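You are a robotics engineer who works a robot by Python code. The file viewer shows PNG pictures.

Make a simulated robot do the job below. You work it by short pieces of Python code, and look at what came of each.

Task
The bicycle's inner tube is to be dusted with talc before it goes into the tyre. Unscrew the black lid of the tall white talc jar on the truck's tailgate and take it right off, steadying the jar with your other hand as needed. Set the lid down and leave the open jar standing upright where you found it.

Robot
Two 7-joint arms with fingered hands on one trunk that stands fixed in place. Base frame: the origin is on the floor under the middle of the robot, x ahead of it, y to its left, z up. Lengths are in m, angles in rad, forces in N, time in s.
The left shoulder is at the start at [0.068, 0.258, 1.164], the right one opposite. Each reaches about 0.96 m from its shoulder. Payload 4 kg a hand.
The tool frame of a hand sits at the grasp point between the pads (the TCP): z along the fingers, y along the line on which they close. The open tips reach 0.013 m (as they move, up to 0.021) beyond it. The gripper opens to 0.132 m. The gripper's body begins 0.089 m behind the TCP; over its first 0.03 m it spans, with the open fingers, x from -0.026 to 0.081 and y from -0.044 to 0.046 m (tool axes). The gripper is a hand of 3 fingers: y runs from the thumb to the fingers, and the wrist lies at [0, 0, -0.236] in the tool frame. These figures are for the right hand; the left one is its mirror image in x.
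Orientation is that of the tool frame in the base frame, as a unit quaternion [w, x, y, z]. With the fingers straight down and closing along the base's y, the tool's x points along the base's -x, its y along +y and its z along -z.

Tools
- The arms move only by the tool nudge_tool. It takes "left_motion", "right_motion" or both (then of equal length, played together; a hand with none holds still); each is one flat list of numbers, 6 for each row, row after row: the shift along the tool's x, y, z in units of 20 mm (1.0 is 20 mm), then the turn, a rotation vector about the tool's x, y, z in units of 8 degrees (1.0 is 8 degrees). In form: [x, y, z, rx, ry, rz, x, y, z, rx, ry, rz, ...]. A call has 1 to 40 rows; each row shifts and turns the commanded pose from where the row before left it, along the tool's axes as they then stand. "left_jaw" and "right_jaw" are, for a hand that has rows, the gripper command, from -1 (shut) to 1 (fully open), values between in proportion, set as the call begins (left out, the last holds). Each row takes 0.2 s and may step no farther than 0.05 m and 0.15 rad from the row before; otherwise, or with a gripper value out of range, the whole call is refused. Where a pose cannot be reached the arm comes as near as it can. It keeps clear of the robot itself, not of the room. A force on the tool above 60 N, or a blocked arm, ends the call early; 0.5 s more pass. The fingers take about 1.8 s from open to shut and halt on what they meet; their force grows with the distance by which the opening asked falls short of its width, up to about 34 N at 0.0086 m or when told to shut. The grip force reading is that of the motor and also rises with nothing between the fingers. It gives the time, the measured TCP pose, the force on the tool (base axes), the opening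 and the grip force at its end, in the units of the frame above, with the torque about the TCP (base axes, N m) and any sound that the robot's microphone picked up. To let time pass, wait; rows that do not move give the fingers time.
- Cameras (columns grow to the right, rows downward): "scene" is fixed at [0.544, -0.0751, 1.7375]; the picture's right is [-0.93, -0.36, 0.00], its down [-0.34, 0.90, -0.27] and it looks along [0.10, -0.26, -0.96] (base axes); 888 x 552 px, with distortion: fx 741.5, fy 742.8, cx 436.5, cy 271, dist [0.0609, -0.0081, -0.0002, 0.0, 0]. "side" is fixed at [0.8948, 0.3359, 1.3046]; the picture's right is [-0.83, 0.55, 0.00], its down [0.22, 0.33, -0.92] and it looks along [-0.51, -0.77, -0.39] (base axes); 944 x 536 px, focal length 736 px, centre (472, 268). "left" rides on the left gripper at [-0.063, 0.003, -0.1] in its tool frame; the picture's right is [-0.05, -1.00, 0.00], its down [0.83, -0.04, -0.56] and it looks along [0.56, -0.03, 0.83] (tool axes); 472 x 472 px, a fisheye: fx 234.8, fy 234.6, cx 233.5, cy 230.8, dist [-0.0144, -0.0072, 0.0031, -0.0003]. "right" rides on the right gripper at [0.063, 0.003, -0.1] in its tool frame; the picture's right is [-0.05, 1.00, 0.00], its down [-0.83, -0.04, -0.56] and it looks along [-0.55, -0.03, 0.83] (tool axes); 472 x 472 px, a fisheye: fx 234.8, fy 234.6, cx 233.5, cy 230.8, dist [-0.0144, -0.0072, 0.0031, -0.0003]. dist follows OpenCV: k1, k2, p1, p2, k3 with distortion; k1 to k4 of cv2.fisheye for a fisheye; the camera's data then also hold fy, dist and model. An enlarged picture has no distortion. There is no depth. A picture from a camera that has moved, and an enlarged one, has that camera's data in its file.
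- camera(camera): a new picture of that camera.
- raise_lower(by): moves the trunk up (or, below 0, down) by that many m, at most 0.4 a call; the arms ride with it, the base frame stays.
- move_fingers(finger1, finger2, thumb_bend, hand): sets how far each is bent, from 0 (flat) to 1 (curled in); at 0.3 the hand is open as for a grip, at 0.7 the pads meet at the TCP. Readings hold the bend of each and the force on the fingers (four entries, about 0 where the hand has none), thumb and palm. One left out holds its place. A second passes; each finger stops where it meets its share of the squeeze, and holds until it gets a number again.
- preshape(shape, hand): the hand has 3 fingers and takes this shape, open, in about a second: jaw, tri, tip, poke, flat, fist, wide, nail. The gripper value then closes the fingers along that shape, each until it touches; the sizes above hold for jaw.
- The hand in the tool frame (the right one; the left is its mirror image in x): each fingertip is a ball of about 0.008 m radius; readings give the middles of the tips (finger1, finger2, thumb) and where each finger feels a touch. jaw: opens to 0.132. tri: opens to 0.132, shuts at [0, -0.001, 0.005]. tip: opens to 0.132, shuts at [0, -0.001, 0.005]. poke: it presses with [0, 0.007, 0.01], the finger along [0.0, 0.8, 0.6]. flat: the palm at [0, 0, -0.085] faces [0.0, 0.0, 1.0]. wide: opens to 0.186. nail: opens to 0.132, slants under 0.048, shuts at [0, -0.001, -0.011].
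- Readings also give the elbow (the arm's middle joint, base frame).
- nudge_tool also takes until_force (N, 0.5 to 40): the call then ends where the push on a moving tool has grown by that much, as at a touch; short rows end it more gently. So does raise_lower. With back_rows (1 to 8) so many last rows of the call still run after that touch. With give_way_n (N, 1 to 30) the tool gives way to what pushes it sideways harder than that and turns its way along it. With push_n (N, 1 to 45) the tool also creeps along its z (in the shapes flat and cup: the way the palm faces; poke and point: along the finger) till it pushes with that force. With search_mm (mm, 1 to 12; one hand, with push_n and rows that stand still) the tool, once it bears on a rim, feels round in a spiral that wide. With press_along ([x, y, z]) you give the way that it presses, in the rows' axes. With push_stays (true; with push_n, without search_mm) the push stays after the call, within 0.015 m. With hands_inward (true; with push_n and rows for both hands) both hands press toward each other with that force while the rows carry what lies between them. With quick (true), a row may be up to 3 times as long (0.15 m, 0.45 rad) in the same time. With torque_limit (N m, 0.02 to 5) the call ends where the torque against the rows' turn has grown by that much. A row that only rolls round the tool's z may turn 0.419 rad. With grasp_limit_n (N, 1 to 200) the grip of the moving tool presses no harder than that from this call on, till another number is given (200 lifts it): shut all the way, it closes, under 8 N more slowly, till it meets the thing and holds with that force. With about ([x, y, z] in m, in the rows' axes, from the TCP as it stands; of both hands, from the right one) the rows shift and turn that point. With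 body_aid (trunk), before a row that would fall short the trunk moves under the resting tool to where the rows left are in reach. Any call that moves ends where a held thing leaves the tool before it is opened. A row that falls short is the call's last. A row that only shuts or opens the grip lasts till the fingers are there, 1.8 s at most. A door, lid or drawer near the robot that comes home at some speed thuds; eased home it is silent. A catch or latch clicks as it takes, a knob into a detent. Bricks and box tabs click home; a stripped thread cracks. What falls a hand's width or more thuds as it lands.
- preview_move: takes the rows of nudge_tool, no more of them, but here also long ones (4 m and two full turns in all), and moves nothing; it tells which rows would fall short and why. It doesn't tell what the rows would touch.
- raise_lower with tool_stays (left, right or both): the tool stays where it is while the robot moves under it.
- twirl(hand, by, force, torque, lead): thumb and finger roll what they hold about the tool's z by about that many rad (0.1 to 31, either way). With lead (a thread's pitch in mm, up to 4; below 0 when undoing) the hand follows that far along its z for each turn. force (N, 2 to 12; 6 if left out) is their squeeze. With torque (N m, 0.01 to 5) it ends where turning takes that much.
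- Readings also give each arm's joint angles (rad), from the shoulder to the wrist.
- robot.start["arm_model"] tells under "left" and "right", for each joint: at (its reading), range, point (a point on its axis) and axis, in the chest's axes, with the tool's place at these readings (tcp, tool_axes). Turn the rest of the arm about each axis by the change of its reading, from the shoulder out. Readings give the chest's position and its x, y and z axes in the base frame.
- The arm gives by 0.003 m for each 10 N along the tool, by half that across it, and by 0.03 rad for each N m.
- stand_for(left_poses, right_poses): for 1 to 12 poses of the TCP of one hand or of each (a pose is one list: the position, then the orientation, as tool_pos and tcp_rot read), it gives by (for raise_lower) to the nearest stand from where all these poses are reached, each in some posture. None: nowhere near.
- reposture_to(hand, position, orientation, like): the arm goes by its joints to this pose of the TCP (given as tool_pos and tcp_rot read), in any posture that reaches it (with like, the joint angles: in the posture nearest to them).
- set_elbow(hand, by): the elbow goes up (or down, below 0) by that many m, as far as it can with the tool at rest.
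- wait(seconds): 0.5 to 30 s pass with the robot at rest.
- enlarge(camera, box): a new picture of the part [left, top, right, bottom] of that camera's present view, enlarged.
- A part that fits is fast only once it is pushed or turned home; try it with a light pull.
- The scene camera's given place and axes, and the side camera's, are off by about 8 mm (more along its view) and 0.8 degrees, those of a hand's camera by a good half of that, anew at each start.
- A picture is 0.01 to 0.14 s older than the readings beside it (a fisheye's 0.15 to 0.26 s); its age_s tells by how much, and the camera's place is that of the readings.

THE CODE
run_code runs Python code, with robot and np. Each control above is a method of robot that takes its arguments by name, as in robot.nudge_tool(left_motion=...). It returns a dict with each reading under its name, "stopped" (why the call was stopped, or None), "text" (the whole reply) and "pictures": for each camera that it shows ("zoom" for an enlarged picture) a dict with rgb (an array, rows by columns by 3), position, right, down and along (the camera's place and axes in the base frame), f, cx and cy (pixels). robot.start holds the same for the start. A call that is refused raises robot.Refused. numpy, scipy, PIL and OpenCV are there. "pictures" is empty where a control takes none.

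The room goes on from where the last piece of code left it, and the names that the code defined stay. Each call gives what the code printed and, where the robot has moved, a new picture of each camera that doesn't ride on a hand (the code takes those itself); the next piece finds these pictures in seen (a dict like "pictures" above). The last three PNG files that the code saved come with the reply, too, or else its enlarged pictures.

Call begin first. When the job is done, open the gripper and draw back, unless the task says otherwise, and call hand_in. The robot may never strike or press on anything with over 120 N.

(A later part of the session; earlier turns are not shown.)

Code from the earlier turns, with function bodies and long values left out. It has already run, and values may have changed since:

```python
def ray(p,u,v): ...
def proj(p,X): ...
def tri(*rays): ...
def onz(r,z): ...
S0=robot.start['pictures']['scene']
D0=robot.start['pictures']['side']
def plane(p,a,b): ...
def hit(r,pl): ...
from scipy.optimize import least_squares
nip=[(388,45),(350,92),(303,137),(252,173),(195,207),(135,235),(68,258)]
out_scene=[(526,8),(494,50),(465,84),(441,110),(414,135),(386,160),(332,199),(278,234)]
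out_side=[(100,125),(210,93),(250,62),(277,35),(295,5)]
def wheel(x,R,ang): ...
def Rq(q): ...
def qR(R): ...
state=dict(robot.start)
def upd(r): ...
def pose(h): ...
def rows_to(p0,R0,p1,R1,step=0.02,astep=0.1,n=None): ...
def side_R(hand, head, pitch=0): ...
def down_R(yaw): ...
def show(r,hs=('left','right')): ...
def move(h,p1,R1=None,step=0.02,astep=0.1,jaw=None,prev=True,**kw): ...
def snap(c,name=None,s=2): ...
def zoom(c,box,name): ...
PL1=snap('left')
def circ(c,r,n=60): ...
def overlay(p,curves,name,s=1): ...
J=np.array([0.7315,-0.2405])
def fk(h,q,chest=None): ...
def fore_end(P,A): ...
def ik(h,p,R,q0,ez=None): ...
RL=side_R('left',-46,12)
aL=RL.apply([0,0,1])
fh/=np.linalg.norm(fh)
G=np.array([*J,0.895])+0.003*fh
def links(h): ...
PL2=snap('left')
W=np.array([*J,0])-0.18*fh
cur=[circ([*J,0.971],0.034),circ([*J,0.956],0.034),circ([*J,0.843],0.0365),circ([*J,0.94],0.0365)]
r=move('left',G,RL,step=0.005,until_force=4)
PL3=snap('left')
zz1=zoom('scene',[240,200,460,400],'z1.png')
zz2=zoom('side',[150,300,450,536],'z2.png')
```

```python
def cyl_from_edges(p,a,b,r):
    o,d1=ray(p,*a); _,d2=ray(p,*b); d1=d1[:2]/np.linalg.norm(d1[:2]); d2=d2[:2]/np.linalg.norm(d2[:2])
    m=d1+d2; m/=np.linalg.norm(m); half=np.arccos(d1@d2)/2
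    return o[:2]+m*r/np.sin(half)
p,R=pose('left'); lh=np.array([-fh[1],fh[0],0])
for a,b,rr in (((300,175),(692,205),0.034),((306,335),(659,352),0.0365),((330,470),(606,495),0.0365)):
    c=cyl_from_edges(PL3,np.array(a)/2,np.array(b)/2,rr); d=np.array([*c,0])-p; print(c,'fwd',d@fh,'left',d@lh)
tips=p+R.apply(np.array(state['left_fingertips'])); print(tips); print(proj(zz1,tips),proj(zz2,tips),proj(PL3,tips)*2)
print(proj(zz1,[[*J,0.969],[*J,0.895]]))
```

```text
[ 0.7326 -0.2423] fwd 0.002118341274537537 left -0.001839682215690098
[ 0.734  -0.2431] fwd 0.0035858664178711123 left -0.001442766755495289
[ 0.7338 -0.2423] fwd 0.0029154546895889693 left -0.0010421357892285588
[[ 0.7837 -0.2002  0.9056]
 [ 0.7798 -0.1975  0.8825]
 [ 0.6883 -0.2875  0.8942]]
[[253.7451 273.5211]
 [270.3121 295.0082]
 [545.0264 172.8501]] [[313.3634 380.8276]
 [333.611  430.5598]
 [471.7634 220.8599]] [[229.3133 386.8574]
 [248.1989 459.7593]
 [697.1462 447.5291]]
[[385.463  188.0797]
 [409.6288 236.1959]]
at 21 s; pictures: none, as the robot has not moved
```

```python
J=np.array([0.733,-0.2423])
G=np.array([*J,0.895])+0.003*fh
r=move('left',G,RL,step=0.003)
r=upd(robot.nudge_tool(left_motion=[0]*6*3,left_jaw=0.25)); show(r,['left'])
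r=upd(robot.nudge_tool(left_motion=[0]*6*6,left_jaw=-1,grasp_limit_n=7)); show(r,['left'])
r=upd(robot.nudge_tool(left_motion=[0]*6*5,left_jaw=-1,grasp_limit_n=22)); show(r,['left']); print(r['text'])
PL4=snap('left')
zz1=zoom('scene',[240,200,460,400],'z1.png'); zz2=zoom('side',[150,300,450,536],'z2.png')
```

```text
left at [ 0.7367 -0.2452  0.8927] err [ 0.0016 -0.0007 -0.0023] ang 0.0097 F [-1.0, 0.0, 0.1] stop None elbow [0.4589, 0.2799, 0.9126] q [1.63, 0.154, -1.243, 1.475, -2.719, 0.604, -0.787]
t 23.6 stopped None
left {'tool_pos': [0.7368, -0.245, 0.8926], 'tcp_rot': [0.583, 0.304, 0.713, -0.244], 'ft_force': [0.3, -0.6, 0.3], 'mean force': [-0.18, 0.09, -0.06], 'torque': [-0.02, 0.04, 0.03], 'opening': 0.0815, 'gripper_force': 0.0, 'shape': 'jaw', 'bend': [0.45, 0.45, 0.45], 'finger forces': [0.0, 0.0, 0.1, 0.1, 0.1, 0.0], 'fingertips': [[-0.0115, 0.0491, 0.005], [0.0124, 0.0483, 0.0047], [-0.0005, -0.0494, 0.0037]], 'joint angles': [1.632, 0.154, -1.243, 1.475, -2.719, 0.604, -0.787], 'elbow': [0.4589, 0.2799, 0.9126]}
t 25.8 stopped None
left {'tool_pos': [0.7368, -0.2452, 0.8926], 'tcp_rot': [0.583, 0.304, 0.713, -0.244], 'ft_force': [0.0, -1.3, -0.6], 'mean force': [0.06, -0.29, 0.02], 'torque': [-0.01, 0.01, 0.02], 'opening': 0.0616, 'gripper_force': 7.5, 'shape': 'jaw', 'bend': [0.53, 0.52, 0.5], 'finger forces': [3.1, 3.5, 0.0, 0.1, 7.0, 0.0], 'fingertips': [[-0.0122, 0.0367, 0.0047], [0.012, 0.0381, 0.0048], [-0.0006, -0.0419, 0.0043]], 'touch': [[-0.0117, 0.0307, 0.003], [0.0118, 0.032, 0.0027], [-0.0006, -0.0355, -0.0002]], 'joint angles': [1.632, 0.154, -1.243, 1.475, -2.719, 0.604, -0.787], 'elbow': [0.4589, 0.2799, 0.9126]}
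t 26.9 stopped None
left {'tool_pos': [0.7369, -0.2451, 0.8925], 'tcp_rot': [0.583, 0.304, 0.713, -0.244], 'ft_force': [-1.0, 0.3, -0.2], 'mean force': [0.07, -0.49, -0.11], 'torque': [0.02, -0.03, 0.0], 'opening': 0.0596, 'gripper_force': 21.8, 'shape': 'jaw', 'bend': [0.53, 0.52, 0.51], 'finger forces': [9.8, 10.1, 0.0, 0.0, 21.1, 0.0], 'fingertips': [[-0.012, 0.0357, 0.0045], [0.0116, 0.0376, 0.005], [-0.0001, -0.0398, 0.0045]], 'touch': [[-0.0106, 0.0312, 0.0038], [0.0124, 0.0322, 0.003], [0.0, -0.0349, 0.0017]], 'joint angles': [1.632, 0.154, -1.243, 1.475, -2.719, 0.604, -0.787], 'elbow': [0.4589, 0.2799, 0.9126]}
t: 26.9
left_tool_pos: [0.7369, -0.2451, 0.8925]
left_tcp_rot: [0.583, 0.304, 0.713, -0.244]
left_ft_force: [-1.0, 0.3, -0.2]
left_mean force: [0.07, -0.49, -0.11]
left_torque: [0.02, -0.03, 0.0]
left_opening: 0.0596
left_gripper_force: 21.8
left_shape: jaw
left_bend: [0.53, 0.52, 0.51]
left_finger forces: [9.8, 10.1, 0.0, 0.0, 21.1, 0.0]
left_fingertips: [[-0.012, 0.0357, 0.0045], [0.0116, 0.0376, 0.005], [-0.0001, -0.0398, 0.0045]]
left_touch: [[-0.0106, 0.0312, 0.0038], [0.0124, 0.0322, 0.003], [0.0, -0.0349, 0.0017]]
left_joint angles: [1.632, 0.154, -1.243, 1.475, -2.719, 0.604, -0.787]
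left_elbow: [0.4589, 0.2799, 0.9126]
right_tool_pos: [0.4486, -0.4183, 0.9366]
right_tcp_rot: [-0.059, -0.001, 0.998, -0.001]
right_ft_force: [-0.1, -0.5, -0.9]
right_mean force: [0.19, 0.04, 0.23]
right_torque: [0.01, -0.05, 0.02]
right_opening: 0.132
right_gripper_force: 0.0
right_shape: jaw
right_bend: [0.3, 0.3, 0.3]
right_finger forces: [0.1, 0.0, 0.0, 0.1, 0.0, 0.0]
right_fingertips: [[0.0122, 0.074, 0.0047], [-0.0115, 0.0741, 0.0045], [-0.0006, -0.0748, 0.0043]]
right_joint angles: [2.957, 1.511, -2.185, 1.941, -1.323, 2.019, 2.035]
right_elbow: [0.17, -0.5951, 1.0427]
left joints allow a turn about the tool's z of: [3.142, -2.443]
trunk travel left (down, up): [-0.075, 0.386]
chest position: [0.1016, -0.0022, 1.0248]
chest axes: [[0.9271, 0.0008, -0.3747], [0.0, 1.0, 0.0022], [0.3747, -0.002, 0.9271]]
at 27 s; pictures: scene, side, left.png, z1.png, z2.png
```

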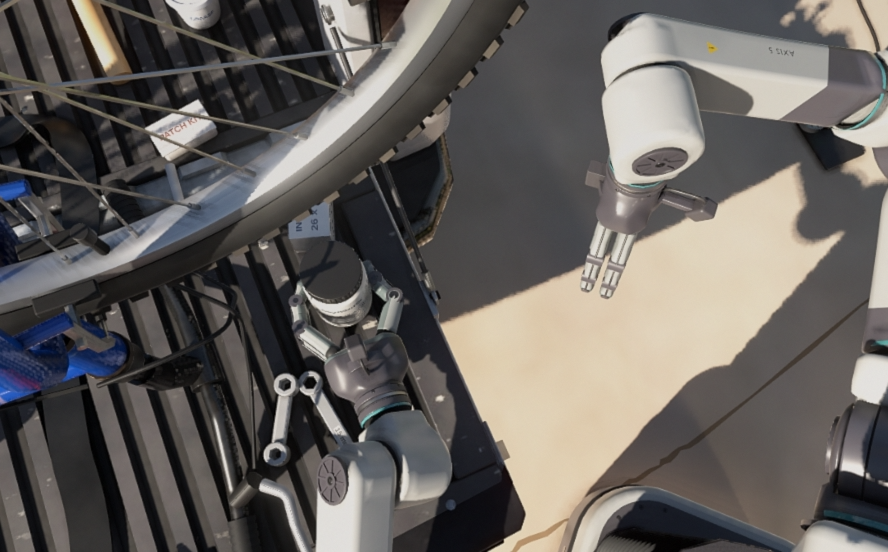

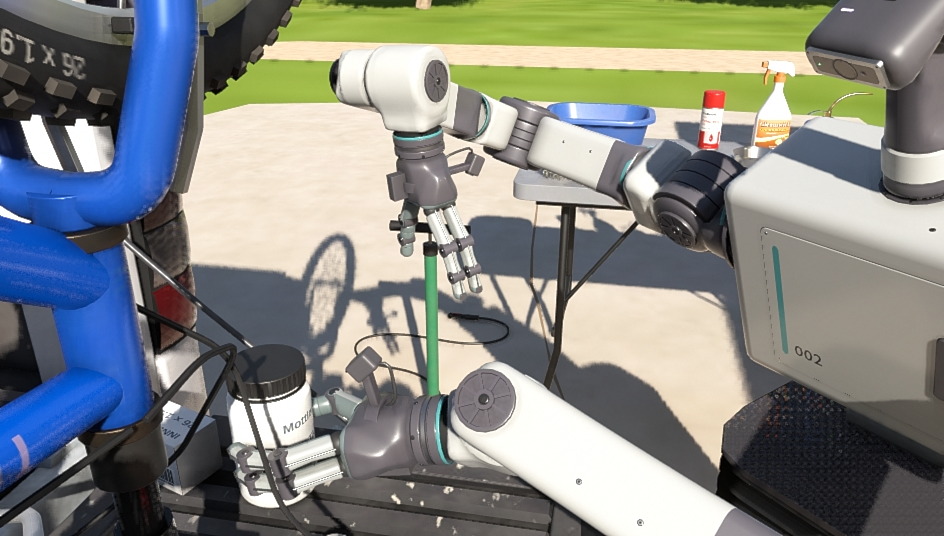

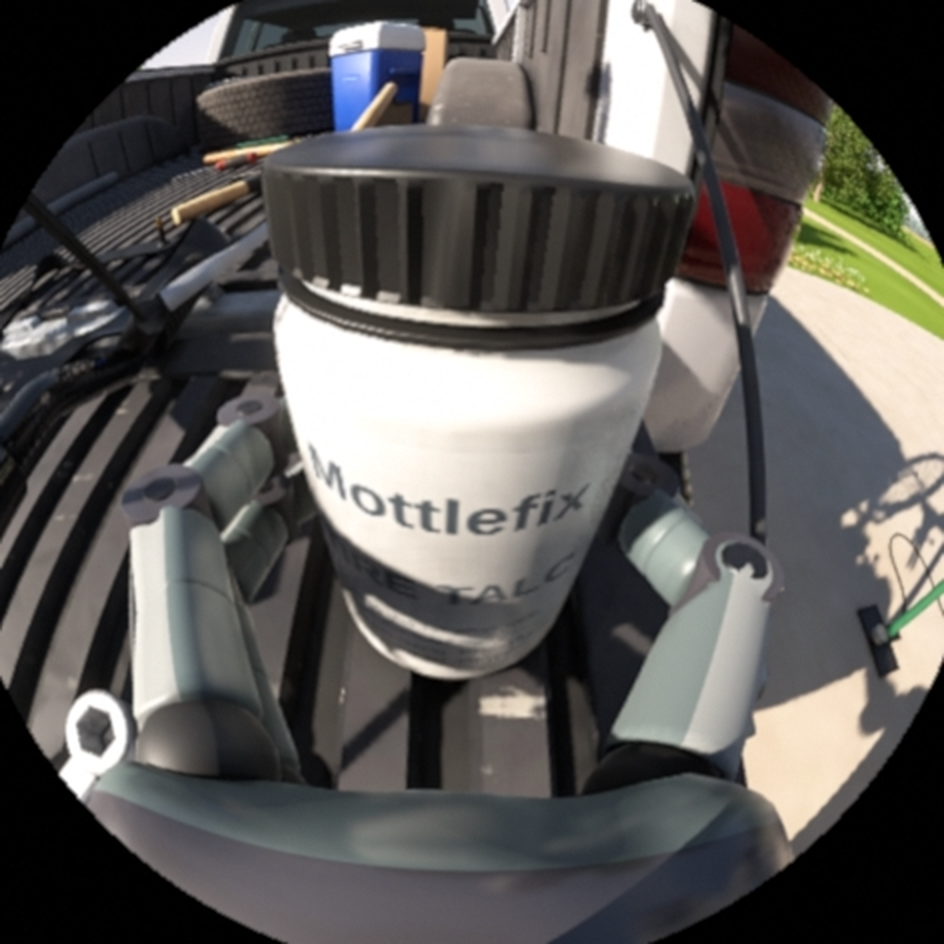

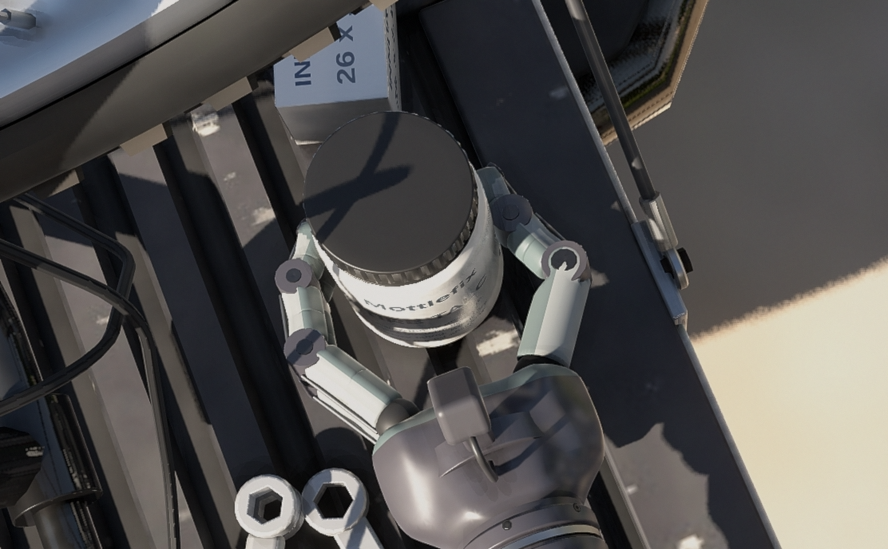

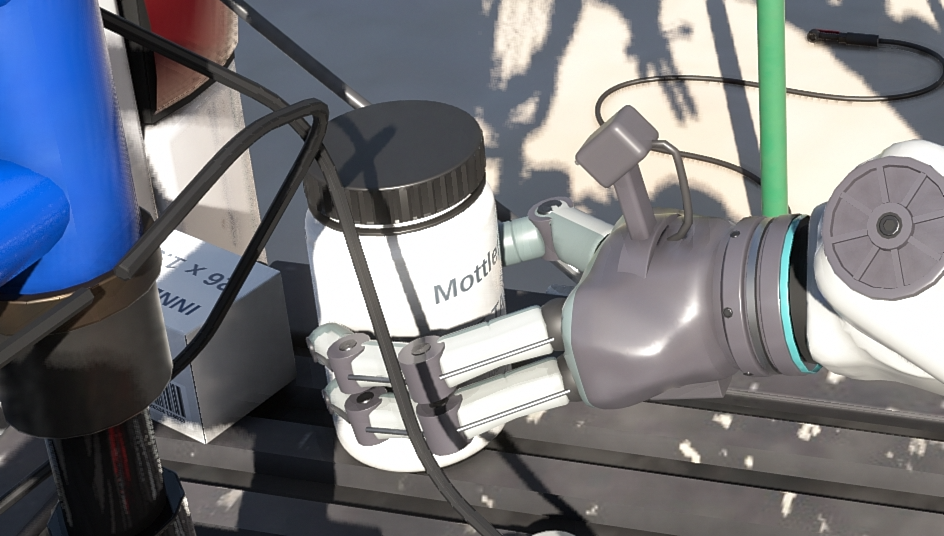

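```python
Pg,Rg=pose('left'); Pg=Pg.copy()
r=move('left',Pg+[0,0,0.02],Rg,step=0.004); show(r,['left'])
r=upd(robot.wait(seconds=0.6)); print('weight',r['left_ft_force'],r.get('left_mean force'))
Pw=Pg-0.22*fh-0.022*lh
r=move('left',Pg-0.11*fh-0.011*lh+[0,0,0.02],Rg,step=0.01); links('left')
r=move('left',Pw+[0,0,0.02],Rg,step=0.01); links('left'); 
if r: show(r,['left'])
PL5=snap('left')
```

```text
left at [ 0.7369 -0.2461  0.9144] err [ 0.     -0.001   0.0019] ang 0.0019 F [0.2, -0.4, -2.1] stop None elbow [0.4594, 0.2822, 0.9283] q [1.665, 0.155, -1.232, 1.478, -2.676, 0.625, -0.803]
t 28.6 stopped None
left {'tool_pos': [0.7369, -0.2461, 0.9144], 'tcp_rot': [0.583, 0.304, 0.713, -0.245], 'ft_force': [0.2, -0.4, -2.1], 'torque': [-0.02, -0.05, 0.04], 'opening': 0.0596, 'gripper_force': 22.9, 'shape': 'jaw', 'bend': [0.53, 0.52, 0.51], 'finger forces': [9.5, 10.3, 0.0, 0.1, 21.0, 0.0], 'fingertips': [[-0.012, 0.0357, 0.0045], [0.0116, 0.0376, 0.005], [-0.0001, -0.0398, 0.0045]], 'touch': [[-0.0106, 0.0305, 0.0029], [0.012, 0.0316, 0.0033], [0.0007, -0.0346, 0.002]], 'joint angles': [1.665, 0.155, -1.232, 1.478, -2.676, 0.625, -0.803], 'elbow': [0.4594, 0.2822, 0.9283]}
weight [-0.2, -0.8, -2.5] [-0.2, 0.55, -1.75]
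left at [ 0.6512 -0.1739  0.9132] err [-0.0014 -0.0003  0.0007] ang 0.0019 F [-0.3, -0.2, -1.5] stop None elbow [0.4375, 0.3644, 0.9026] q [1.573, 0.401, -1.19, 1.93, -2.744, 0.803, -0.705]
left elb [0.439 0.364 0.903] fe [0.523 0.017 1.013] wr [ 0.486 -0.005  0.965]
left at [ 0.5676 -0.1002  0.9129] err [-0.0006  0.0019  0.0004] ang 0.0019 F [0.4, 0.9, -1.1] stop None elbow [0.3988, 0.4369, 0.8924] q [1.492, 0.639, -1.141, 2.299, -2.763, 0.915, -0.634]
left elb [0.397 0.438 0.896] fe [0.436 0.086 1.015] wr [0.402 0.067 0.963]
t 35.0 stopped None
left {'tool_pos': [0.5676, -0.1002, 0.9129], 'tcp_rot': [0.583, 0.303, 0.713, -0.244], 'ft_force': [0.4, 0.9, -1.1], 'torque': [-0.01, 0.01, -0.01], 'opening': 0.0595, 'gripper_force': 22.0, 'shape': 'jaw', 'bend': [0.53, 0.52, 0.51], 'finger forces': [9.4, 10.4, 0.0, 0.0, 20.9, 0.1], 'fingertips': [[-0.012, 0.0357, 0.0045], [0.0116, 0.0376, 0.005], [-0.0001, -0.0398, 0.0045]], 'touch': [[-0.0105, 0.0304, 0.0032], [0.0117, 0.0332, 0.003], [-0.0001, -0.0354, 0.0026]], 'joint angles': [1.492, 0.639, -1.141, 2.299, -2.763, 0.915, -0.634], 'elbow': [0.3988, 0.4369, 0.8924]}
at 35 s; pictures: scene, side, left.png
```

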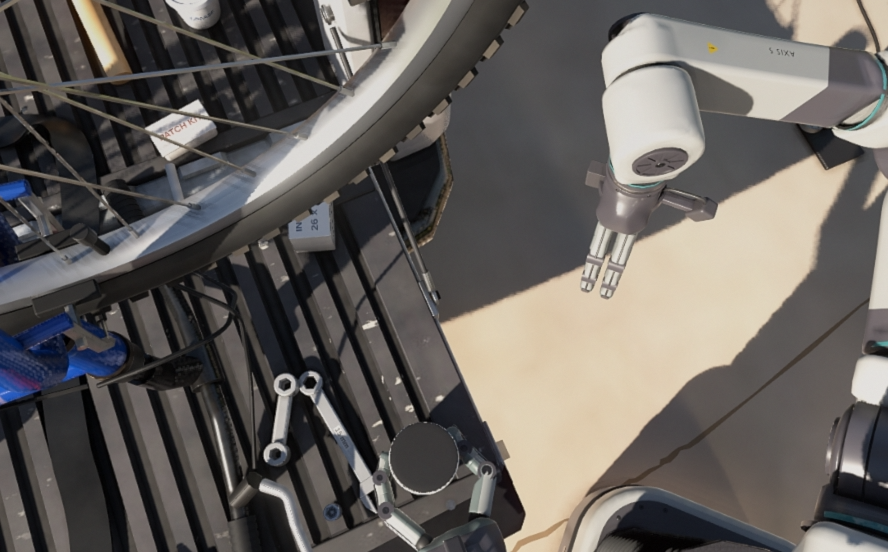

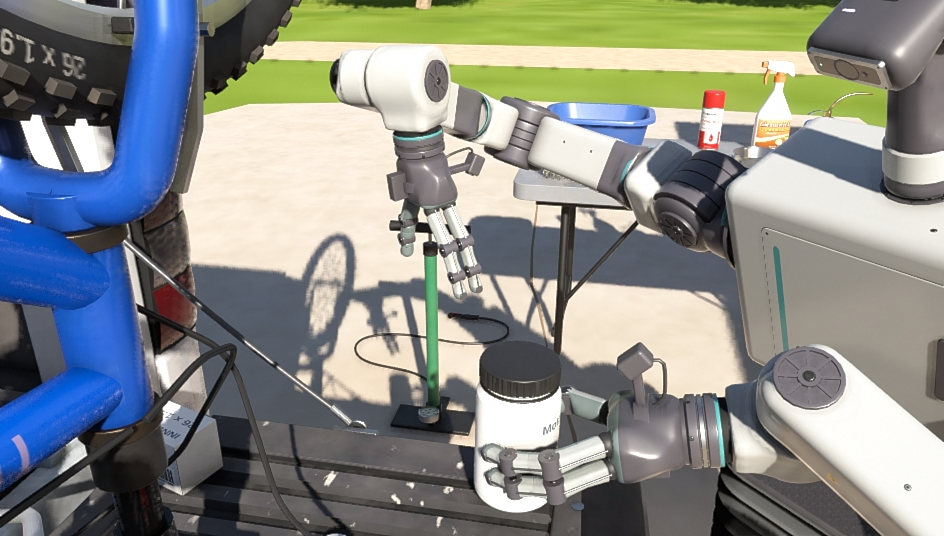

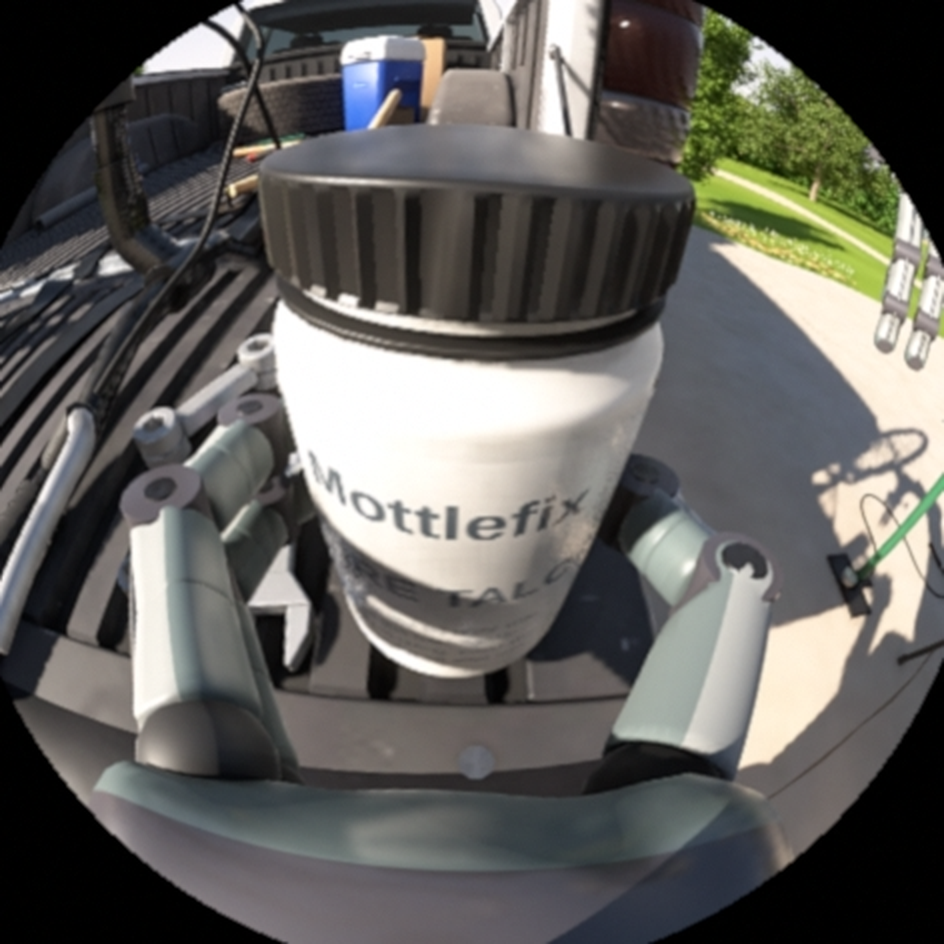

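```python
r=move('left',Pw+[0,0,0.006],Rg,step=0.004,until_force=3)
r=move('left',Pw+[0,0,-0.004],Rg,step=0.001,until_force=2.5)
r=upd(robot.nudge_tool(left_motion=[0]*6*5,left_jaw=-1,grasp_limit_n=200)); show(r,['left'])
PL6=snap('left')
zz1=zoom('scene',[340,380,520,552],'z1.png'); zz2=zoom('side',[420,320,680,536],'z2.png')
```

```text
left at [ 0.5692 -0.1039  0.898 ] err [ 0.001  -0.0018 -0.0005] ang 0.0049 F [-0.7, 0.2, -2.2] stop None elbow [0.3958, 0.4368, 0.8902] q [1.478, 0.635, -1.171, 2.295, -2.81, 0.902, -0.613]
left at [ 0.568  -0.1029  0.8936] err [-0.0002 -0.0008  0.0051] ang 0.0082 F [-0.1, -0.5, -0.7] stop stopped in row 9 (left hand): the force on the tool changed by as much as was asked; the commanded pose now lies on the row's line, as far along as the tool got elbow [0.3956, 0.4349, 0.8861] q [1.464, 0.634, -1.173, 2.295, -2.827, 0.908, -0.609]
t 39.6 stopped None
left {'tool_pos': [0.5679, -0.1031, 0.8938], 'tcp_rot': [0.583, 0.301, 0.715, -0.242], 'ft_force': [0.1, -0.8, -0.9], 'mean force': [0.45, -0.11, -0.76], 'torque': [0.03, 0.0, 0.01], 'opening': 0.0583, 'gripper_force': 34.1, 'shape': 'jaw', 'bend': [0.53, 0.52, 0.51], 'finger forces': [15.4, 15.0, 0.1, 0.0, 32.3, 0.0], 'fingertips': [[-0.012, 0.0357, 0.0045], [0.0116, 0.0376, 0.005], [0.0005, -0.0394, 0.0033]], 'touch': [[-0.0115, 0.0309, 0.0029], [0.0121, 0.0331, 0.0035], [-0.0003, -0.0336, 0.0033]], 'joint angles': [1.464, 0.634, -1.173, 2.295, -2.827, 0.909, -0.609], 'elbow': [0.3941, 0.4359, 0.8871]}
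at 40 s; pictures: scene, side, left.png, z1.png, z2.png
```

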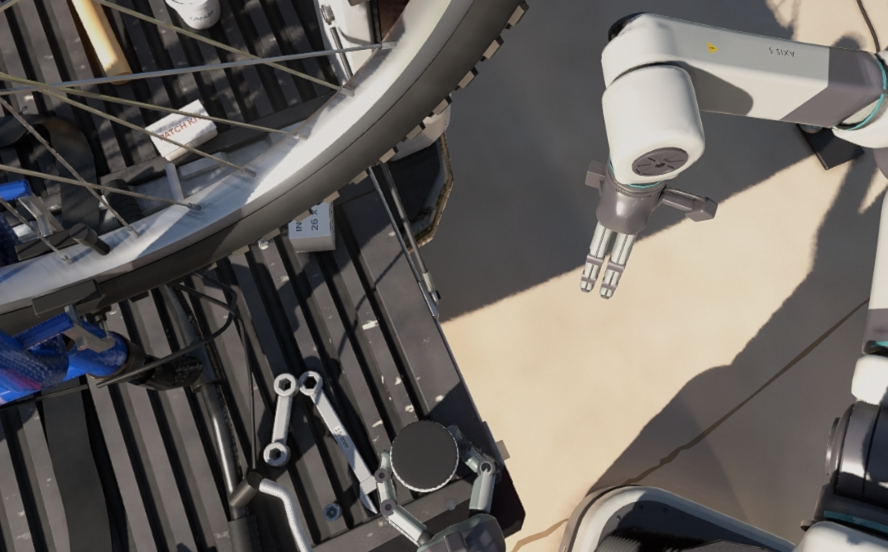

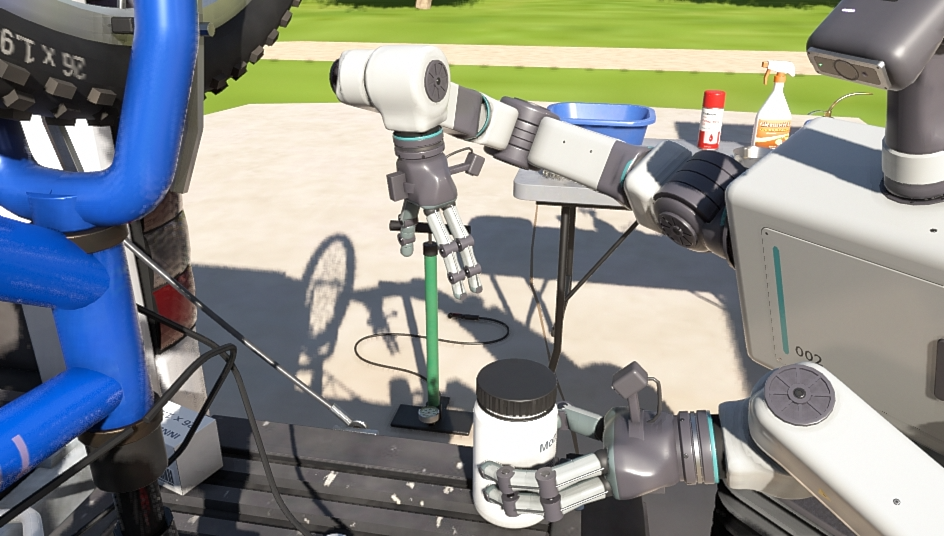

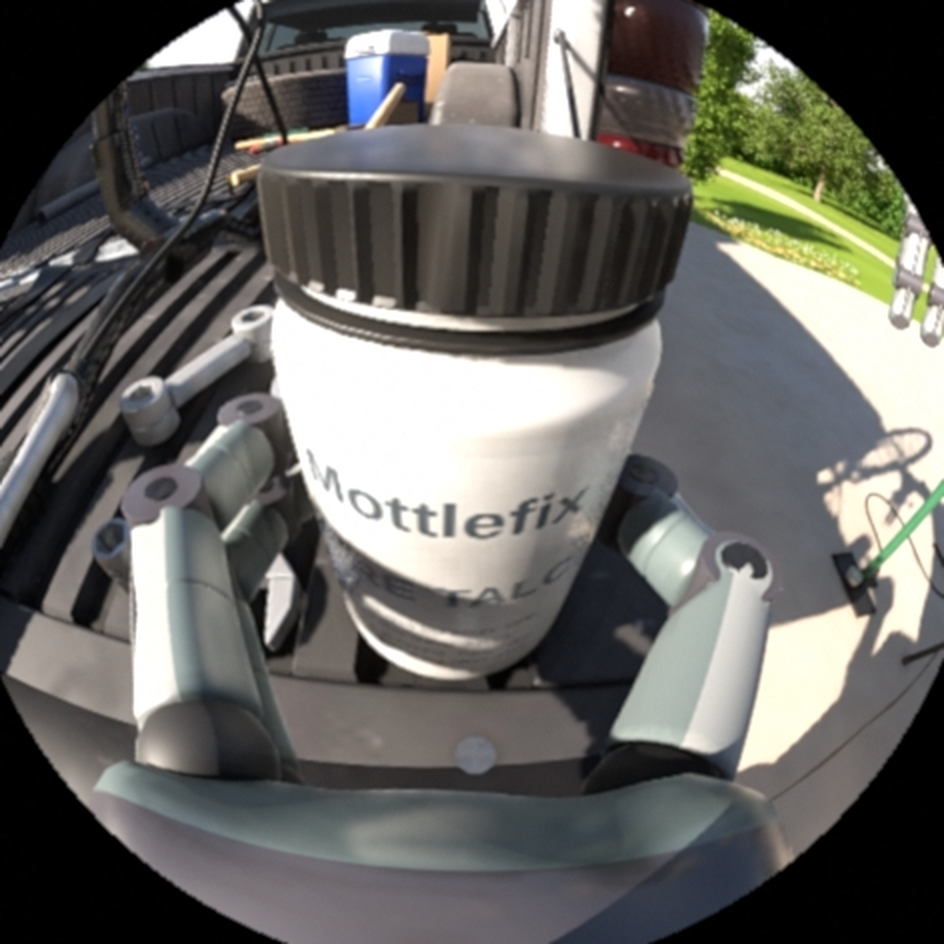

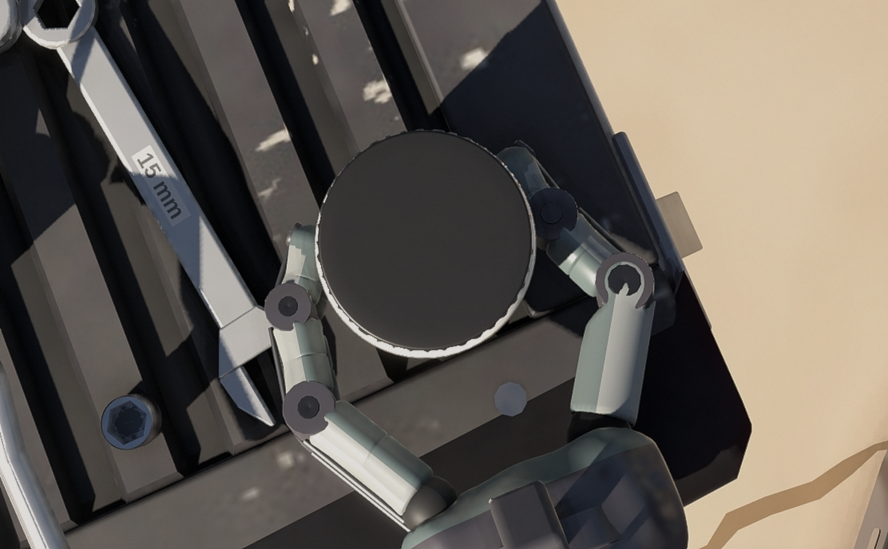

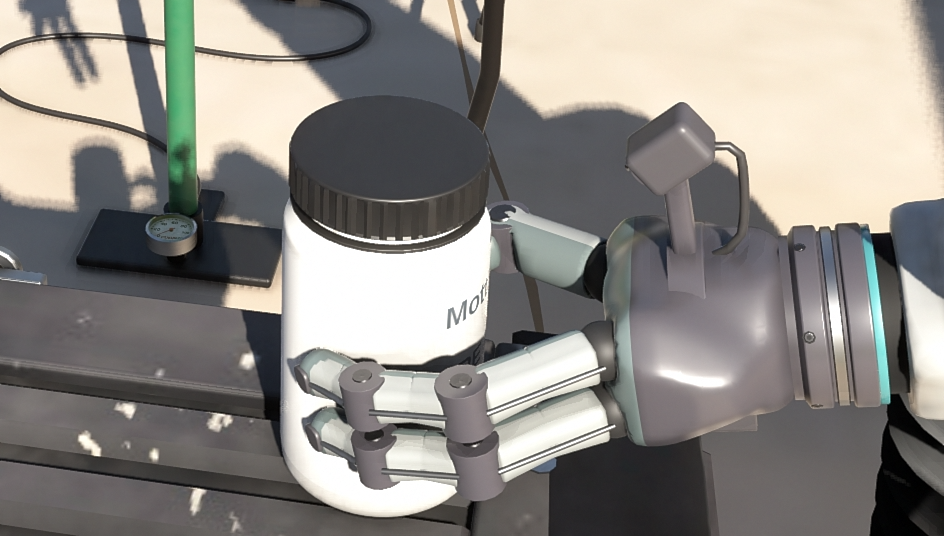

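```python
print('lid',tri(ray(zz1,425,239),ray(zz2,389,149)))
print(cyl_from_edges(PL6,(258/2,185/2),(693/2,205/2),0.034),cyl_from_edges(PL3,(300/2,175/2),(692/2,205/2),0.034))
hub=np.array([0.8253,-0.1106,1.5473]); uw=np.array([np.cos(-2.4882),np.sin(-2.4882),0])
aa=np.linspace(-1.5,3.1,400); TY=hub+0.305*(np.outer(np.sin(aa),uw)+np.outer(-np.cos(aa),[0,0,1]))
def wheel_clear(h,q):
    P,A,tcp,T=fk(h,q); fe=fore_end(P,A); e=fe+(fe-P[5])/np.linalg.norm(fe-P[5])*0.02
    pts=np.vstack([np.linspace(P[5],e,8),np.linspace(P[3],fe,15),np.linspace(P[5],tcp,8)])
    return round(float(np.min(np.linalg.norm(pts[:,None]-TY[None],axis=2))-0.03-0.05),3)
print('now',wheel_clear('right',state['right_joint angles']))
q=np.array(state['right_joint angles'])
for p,yaw in (([0.47,-0.36,1.02],40),([0.48,-0.25,1.02],84),([0.51,-0.17,1.02],84),([0.563,-0.098,1.02],84),([0.563,-0.098,0.96],84)):
    for ez in (1.1,1.2):
        q1,e=ik('right',np.array(p),down_R(yaw),q,ez); print(p,ez,round(e,3),q1.round(2),wheel_clear('right',q1))
    q=q1
p0,R0=pose('right')
rows=rows_to(p0,R0,np.array([0.47,-0.36,1.02]),down_R(40))+rows_to(np.array([0.47,-0.36,1.02]),down_R(40),np.array([0.48,-0.25,1.02]),down_R(84))+rows_to(np.array([0.48,-0.25,1.02]),down_R(84),np.array([0.563,-0.098,1.02]),down_R(84))
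print(robot.preview_move(right_motion=rows)['text'])
```

```text
lid (array([ 0.5641, -0.0953,  0.9706]), [0.0018, 0.0018])
[ 0.5637 -0.096 ] [ 0.7326 -0.2423]
now 0.212
[0.47, -0.36, 1.02] 1.1 0.0 [ 2.91  1.31 -2.01  1.87 -1.18  1.97  1.46] 0.138
[0.47, -0.36, 1.02] 1.2 0.012 [ 2.97  1.29 -2.07  1.87 -1.17  1.96  1.46] 0.136
[0.48, -0.25, 1.02] 1.1 0.0 [ 2.41  1.07 -1.46  1.89 -1.18  1.97  1.02] 0.061
[0.48, -0.25, 1.02] 1.2 0.003 [ 2.97  1.02 -2.12  1.9  -1.    1.75  0.89] 0.069
[0.51, -0.17, 1.02] 1.1 0.0 [ 2.27  0.81 -1.33  1.76 -1.24  1.98  1.16] 0.024
[0.51, -0.17, 1.02] 1.2 0.0 [ 2.82  0.8  -2.01  1.79 -0.96  1.67  0.99] 0.029
[0.563, -0.098, 1.02] 1.1 0.0 [ 2.21  0.55 -1.3   1.52 -1.35  1.99  1.16] 0.016
[0.563, -0.098, 1.02] 1.2 0.0 [ 2.65  0.56 -1.89  1.54 -0.99  1.68  1.02] 0.015
[0.563, -0.098, 0.96] 1.1 0.0 [ 2.24  0.61 -1.48  1.62 -1.31  1.81  1.16] 0.044
[0.563, -0.098, 0.96] 1.2 0.0 [ 2.67  0.57 -2.03  1.65 -0.98  1.51  1.02] 0.044
every row is in reach
right fingertips at the last pose, as now bent (base frame): [[0.488, -0.102, 1.015], [0.49, -0.078, 1.015], [0.637, -0.106, 1.016]]
at 40 s; pictures: scene, side
```

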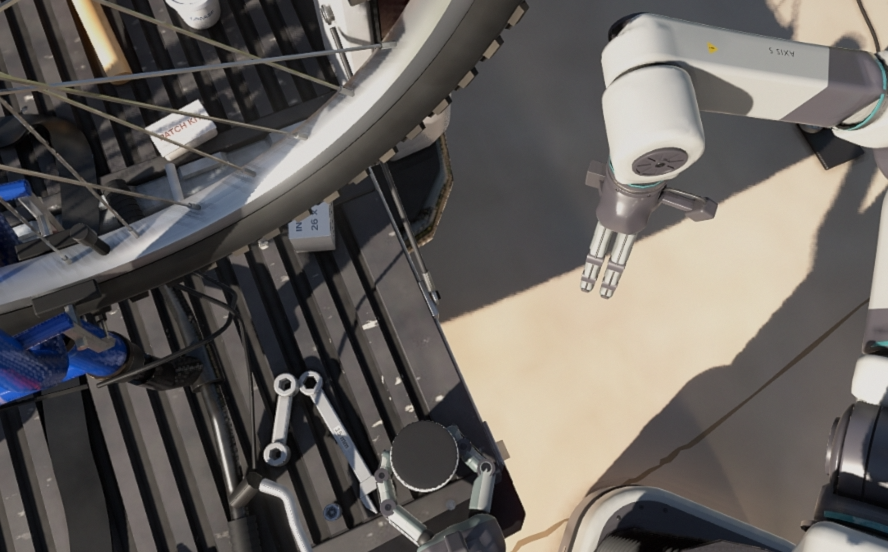

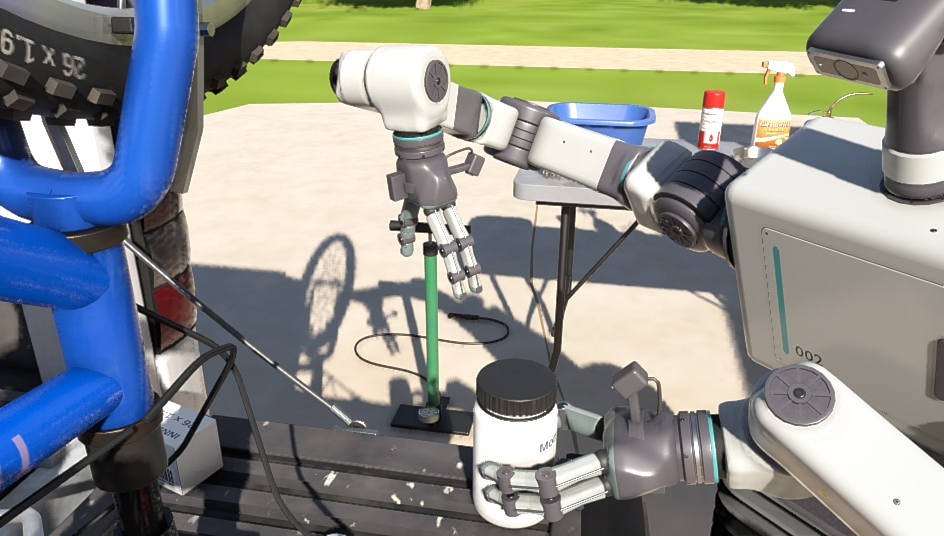

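```python
C=np.array([0.5638,-0.0958,0])
A1=np.array([0.45,-0.33,0.995]); A2=C-0.16*lh-0.02*fh+[0,0,0.995]
q=np.array(state['right_joint angles'])
for p,yaw in ((A1,60),(A2,134),(C-0.08*lh-0.02*fh+[0,0,0.995],134),(C+[0,0,0.995],134)):
    q,e=ik('right',np.array(p),down_R(yaw),q,1.12); print(p,round(e,3),q.round(2),wheel_clear('right',q))
r=move('right',A1,down_R(60),step=0.015,astep=0.12,jaw=0.4)
r=move('right',A2,down_R(134),step=0.015,astep=0.12); links('right'); print(wheel_clear('right',state['right_joint angles']))
show(r)
def wc(R,off=0): return hub+R*(np.outer(np.sin(aa),uw)+np.outer(-np.cos(aa),[0,0,1]))+off*np.array([-uw[1],uw[0],0])
a2=(aa>-0.6)&(aa<1.3)
overlay(PL1,[wc(0.333)[a2],wc(0.265)[a2]],'o1.png',2)
PR2=snap('right')
```

```text
[ 0.45  -0.33   0.995] 0.003 [ 2.97  1.31 -2.09  2.   -1.15  1.9   1.21] 0.148
[ 0.4348 -0.1926  0.995 ] 0.0 [ 2.49  1.01 -1.57  2.05 -1.09  1.83  0.34] 0.095
[ 0.4924 -0.137   0.995 ] 0.0 [ 2.36  0.78 -1.49  1.84 -1.18  1.84  0.36] 0.061
[ 0.5638 -0.0958  0.995 ] 0.0 [ 2.31  0.58 -1.49  1.56 -1.26  1.85  0.27] 0.026
right at [ 0.4492 -0.3288  0.9949] err [-0.0008  0.0012 -0.0001] ang 0.0039 F [-0.2, 0.5, -0.3] stop None elbow [0.2172, -0.5811, 1.0774] q [2.681, 1.337, -1.744, 2.009, -1.18, 1.976, 1.264]
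right at [ 0.4343 -0.1933  0.9951] err [-0.0005 -0.0007  0.0001] ang 0.0073 F [-0.3, 0.0, 0.5] stop None elbow [0.3045, -0.5324, 1.1251] q [2.562, 1.012, -1.613, 2.063, -1.056, 1.82, 0.34]
right elb [ 0.304 -0.529  1.127] fe [ 0.487 -0.221  1.236] wr [ 0.428 -0.192  1.235]
0.098
t 44.7 stopped None
left {'tool_pos': [0.5683, -0.1025, 0.8937], 'tcp_rot': [0.583, 0.301, 0.715, -0.241], 'ft_force': [-0.4, 0.1, -1.0], 'torque': [0.06, -0.02, 0.0], 'opening': 0.0583, 'gripper_force': 34.2, 'shape': 'jaw', 'bend': [0.53, 0.52, 0.51], 'finger forces': [15.8, 15.1, 0.1, 0.1, 32.0, 0.1], 'fingertips': [[-0.012, 0.0357, 0.0045], [0.0116, 0.0376, 0.005], [0.0, -0.0389, 0.0035]], 'touch': [[-0.0114, 0.031, 0.0031], [0.0122, 0.0323, 0.003], [0.0002, -0.0337, 0.0025]], 'joint angles': [1.473, 0.632, -1.169, 2.299, -2.82, 0.916, -0.611], 'elbow': [0.3975, 0.4344, 0.8839]}
right {'tool_pos': [0.4343, -0.1933, 0.9951], 'tcp_rot': [-0.003, 0.921, -0.389, -0.001], 'ft_force': [-0.3, 0.0, 0.5], 'torque': [-0.05, 0.02, -0.01], 'opening': 0.0904, 'gripper_force': 0.1, 'shape': 'jaw', 'bend': [0.42, 0.42, 0.43], 'finger forces': [0.0, 0.1, 0.1, 0.1, 0.0, 0.1], 'fingertips': [[0.0121, 0.0536, 0.0054], [-0.012, 0.0542, 0.0047], [-0.0008, -0.055, 0.0038]], 'joint angles': [2.562, 1.012, -1.613, 2.063, -1.056, 1.82, 0.34], 'elbow': [0.3045, -0.5324, 1.1251]}
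at 45 s; pictures: scene, side, o1.png, right.png
```

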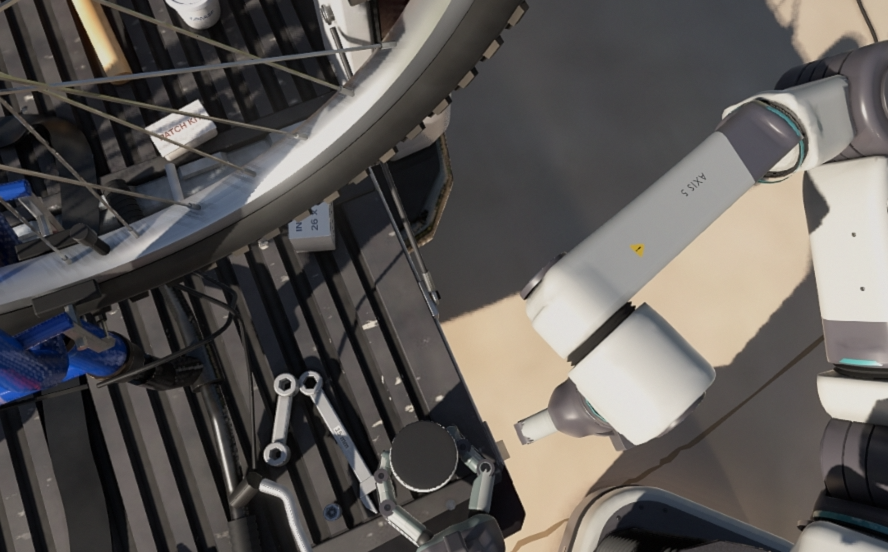

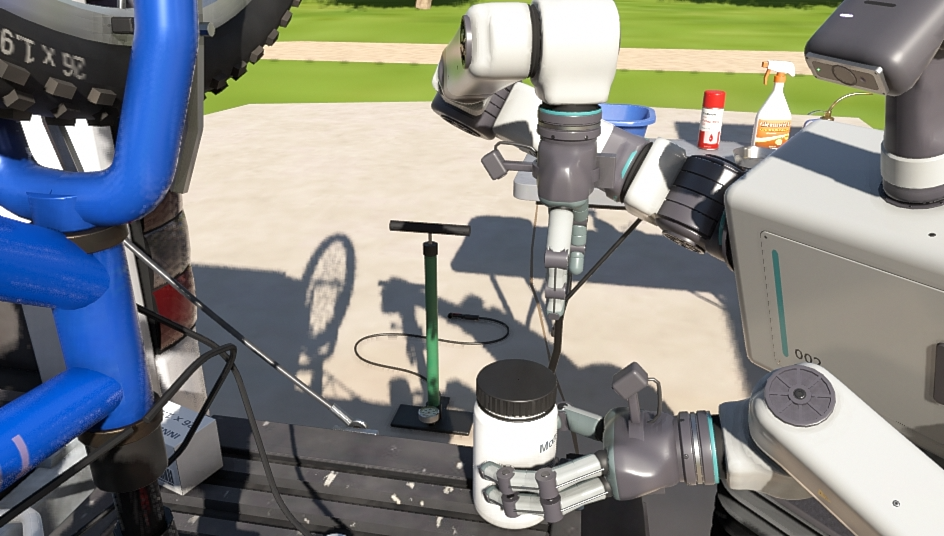

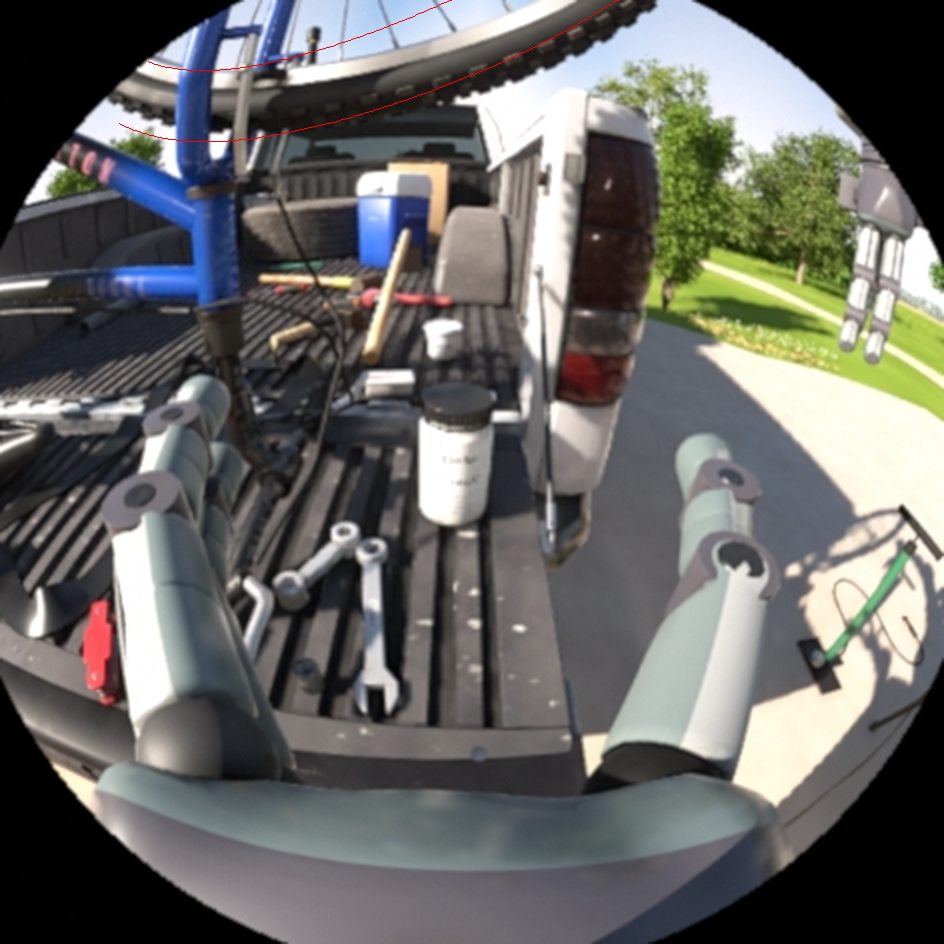

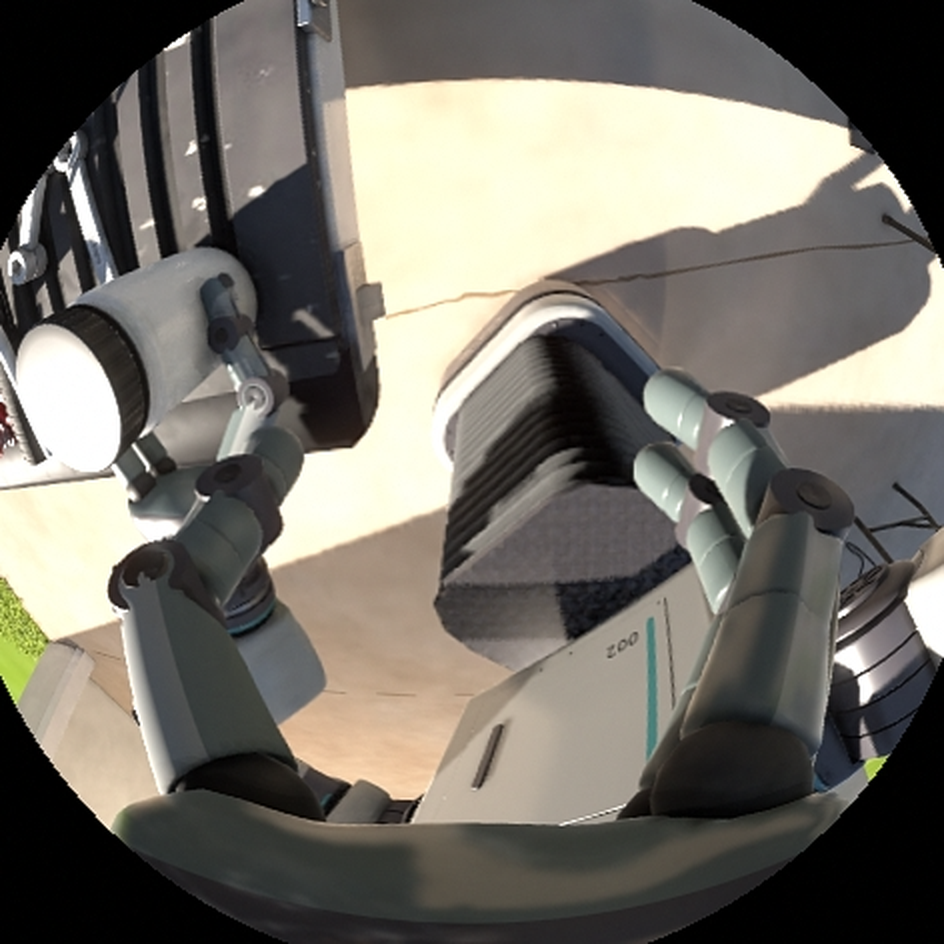

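```python
out_l=np.array([(110,101),(160,122),(270,132),(350,127),(450,105),(540,70),(610,37),(655,7)])/2
def res2(x):
    r=list((proj(S0,wheel(x,x[5],x[4]-np.arange(7)*x[6]))-nip).ravel())
    a=np.linspace(-1,2.2,6000)
    for P_,pts,w in ((S0,out_scene,0.4),(D0,out_side,0.4),(PL1,out_l,1.0)):
        P=proj(P_,wheel(x,x[7],a))
        for q_ in pts: r.append(w*np.min(np.linalg.norm(P-q_,axis=1)))
    r.append((x[7]-0.335)*200)
    return np.array(r)
s=least_squares(res2,[0.8253,-0.1106,1.5473,-2.4882,1.1097,0.2646,0.1745,0.333],diff_step=1e-3); print(s.x,np.sqrt(np.mean(s.fun**2)),s.fun.round(1))
hub=s.x[:3]; uw=np.array([np.cos(s.x[3]),np.sin(s.x[3]),0])
TY=hub+(s.x[7]-0.028)*(np.outer(np.sin(aa),uw)+np.outer(-np.cos(aa),[0,0,1]))
q=np.array(state['right_joint angles'])
for p,yaw in ((C-0.08*lh-0.02*fh+[0,0,0.995],134),(C+[0,0,0.995],134),(C+[0,0,0.96],134)):
    q,e=ik('right',np.array(p),down_R(yaw),q,1.12); print(p,round(e,3),q.round(2),wheel_clear('right',q))
overlay(PL1,[wc(s.x[7])[a2],wc(s.x[5])[a2]],'o1.png',2)
overlay(seen['side'],[wc(s.x[7])[a2],wc(s.x[5])[a2]],'o2.png',1)
overlay(seen['scene'],[wc(s.x[7])[(aa>-0.3)&(aa<1.6)],wc(s.x[5])[(aa>-0.3)&(aa<1.6)]],'o3.png',1)
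P,A,_,_=fk('right',state['right_joint angles'])
cap=tri(ray(seen['scene'],540,277),ray(seen['side'],464,42)); print('cap',cap,np.linalg.norm(cap[0]-(pose('right')[0]+[0,0,0.236])))
```

```text
[ 0.7968 -0.1275  1.5389 -2.4004  0.9926  0.2481  0.1738  0.3234] 2.0050684000543755 [ 1.7 -1.6 -1.7  2.2 -0.7  0.1 -0.3  0.8  1.2 -1.2  0.2 -1.2 -0.5  0.6
  1.5  0.7  0.1  1.   1.5  2.5  3.3  4.7  1.8  3.9  4.1  2.8  2.9  0.5
  0.2  0.7  3.   3.4  0.9  0.3  0.5 -2.3]
[ 0.4924 -0.137   0.995 ] 0.0 [ 2.38  0.78 -1.49  1.84 -1.17  1.84  0.36] 0.059
[ 0.5638 -0.0958  0.995 ] 0.0 [ 2.32  0.59 -1.49  1.57 -1.26  1.85  0.27] 0.026
[ 0.5638 -0.0958  0.96  ] 0.0 [ 2.34  0.61 -1.59  1.62 -1.24  1.75  0.27] 0.041
cap (array([ 0.5259, -0.2308,  1.2344]), [0.0, 0.0]) 0.09902975007706775
at 45 s; pictures: o1.png, o2.png, o3.png
```

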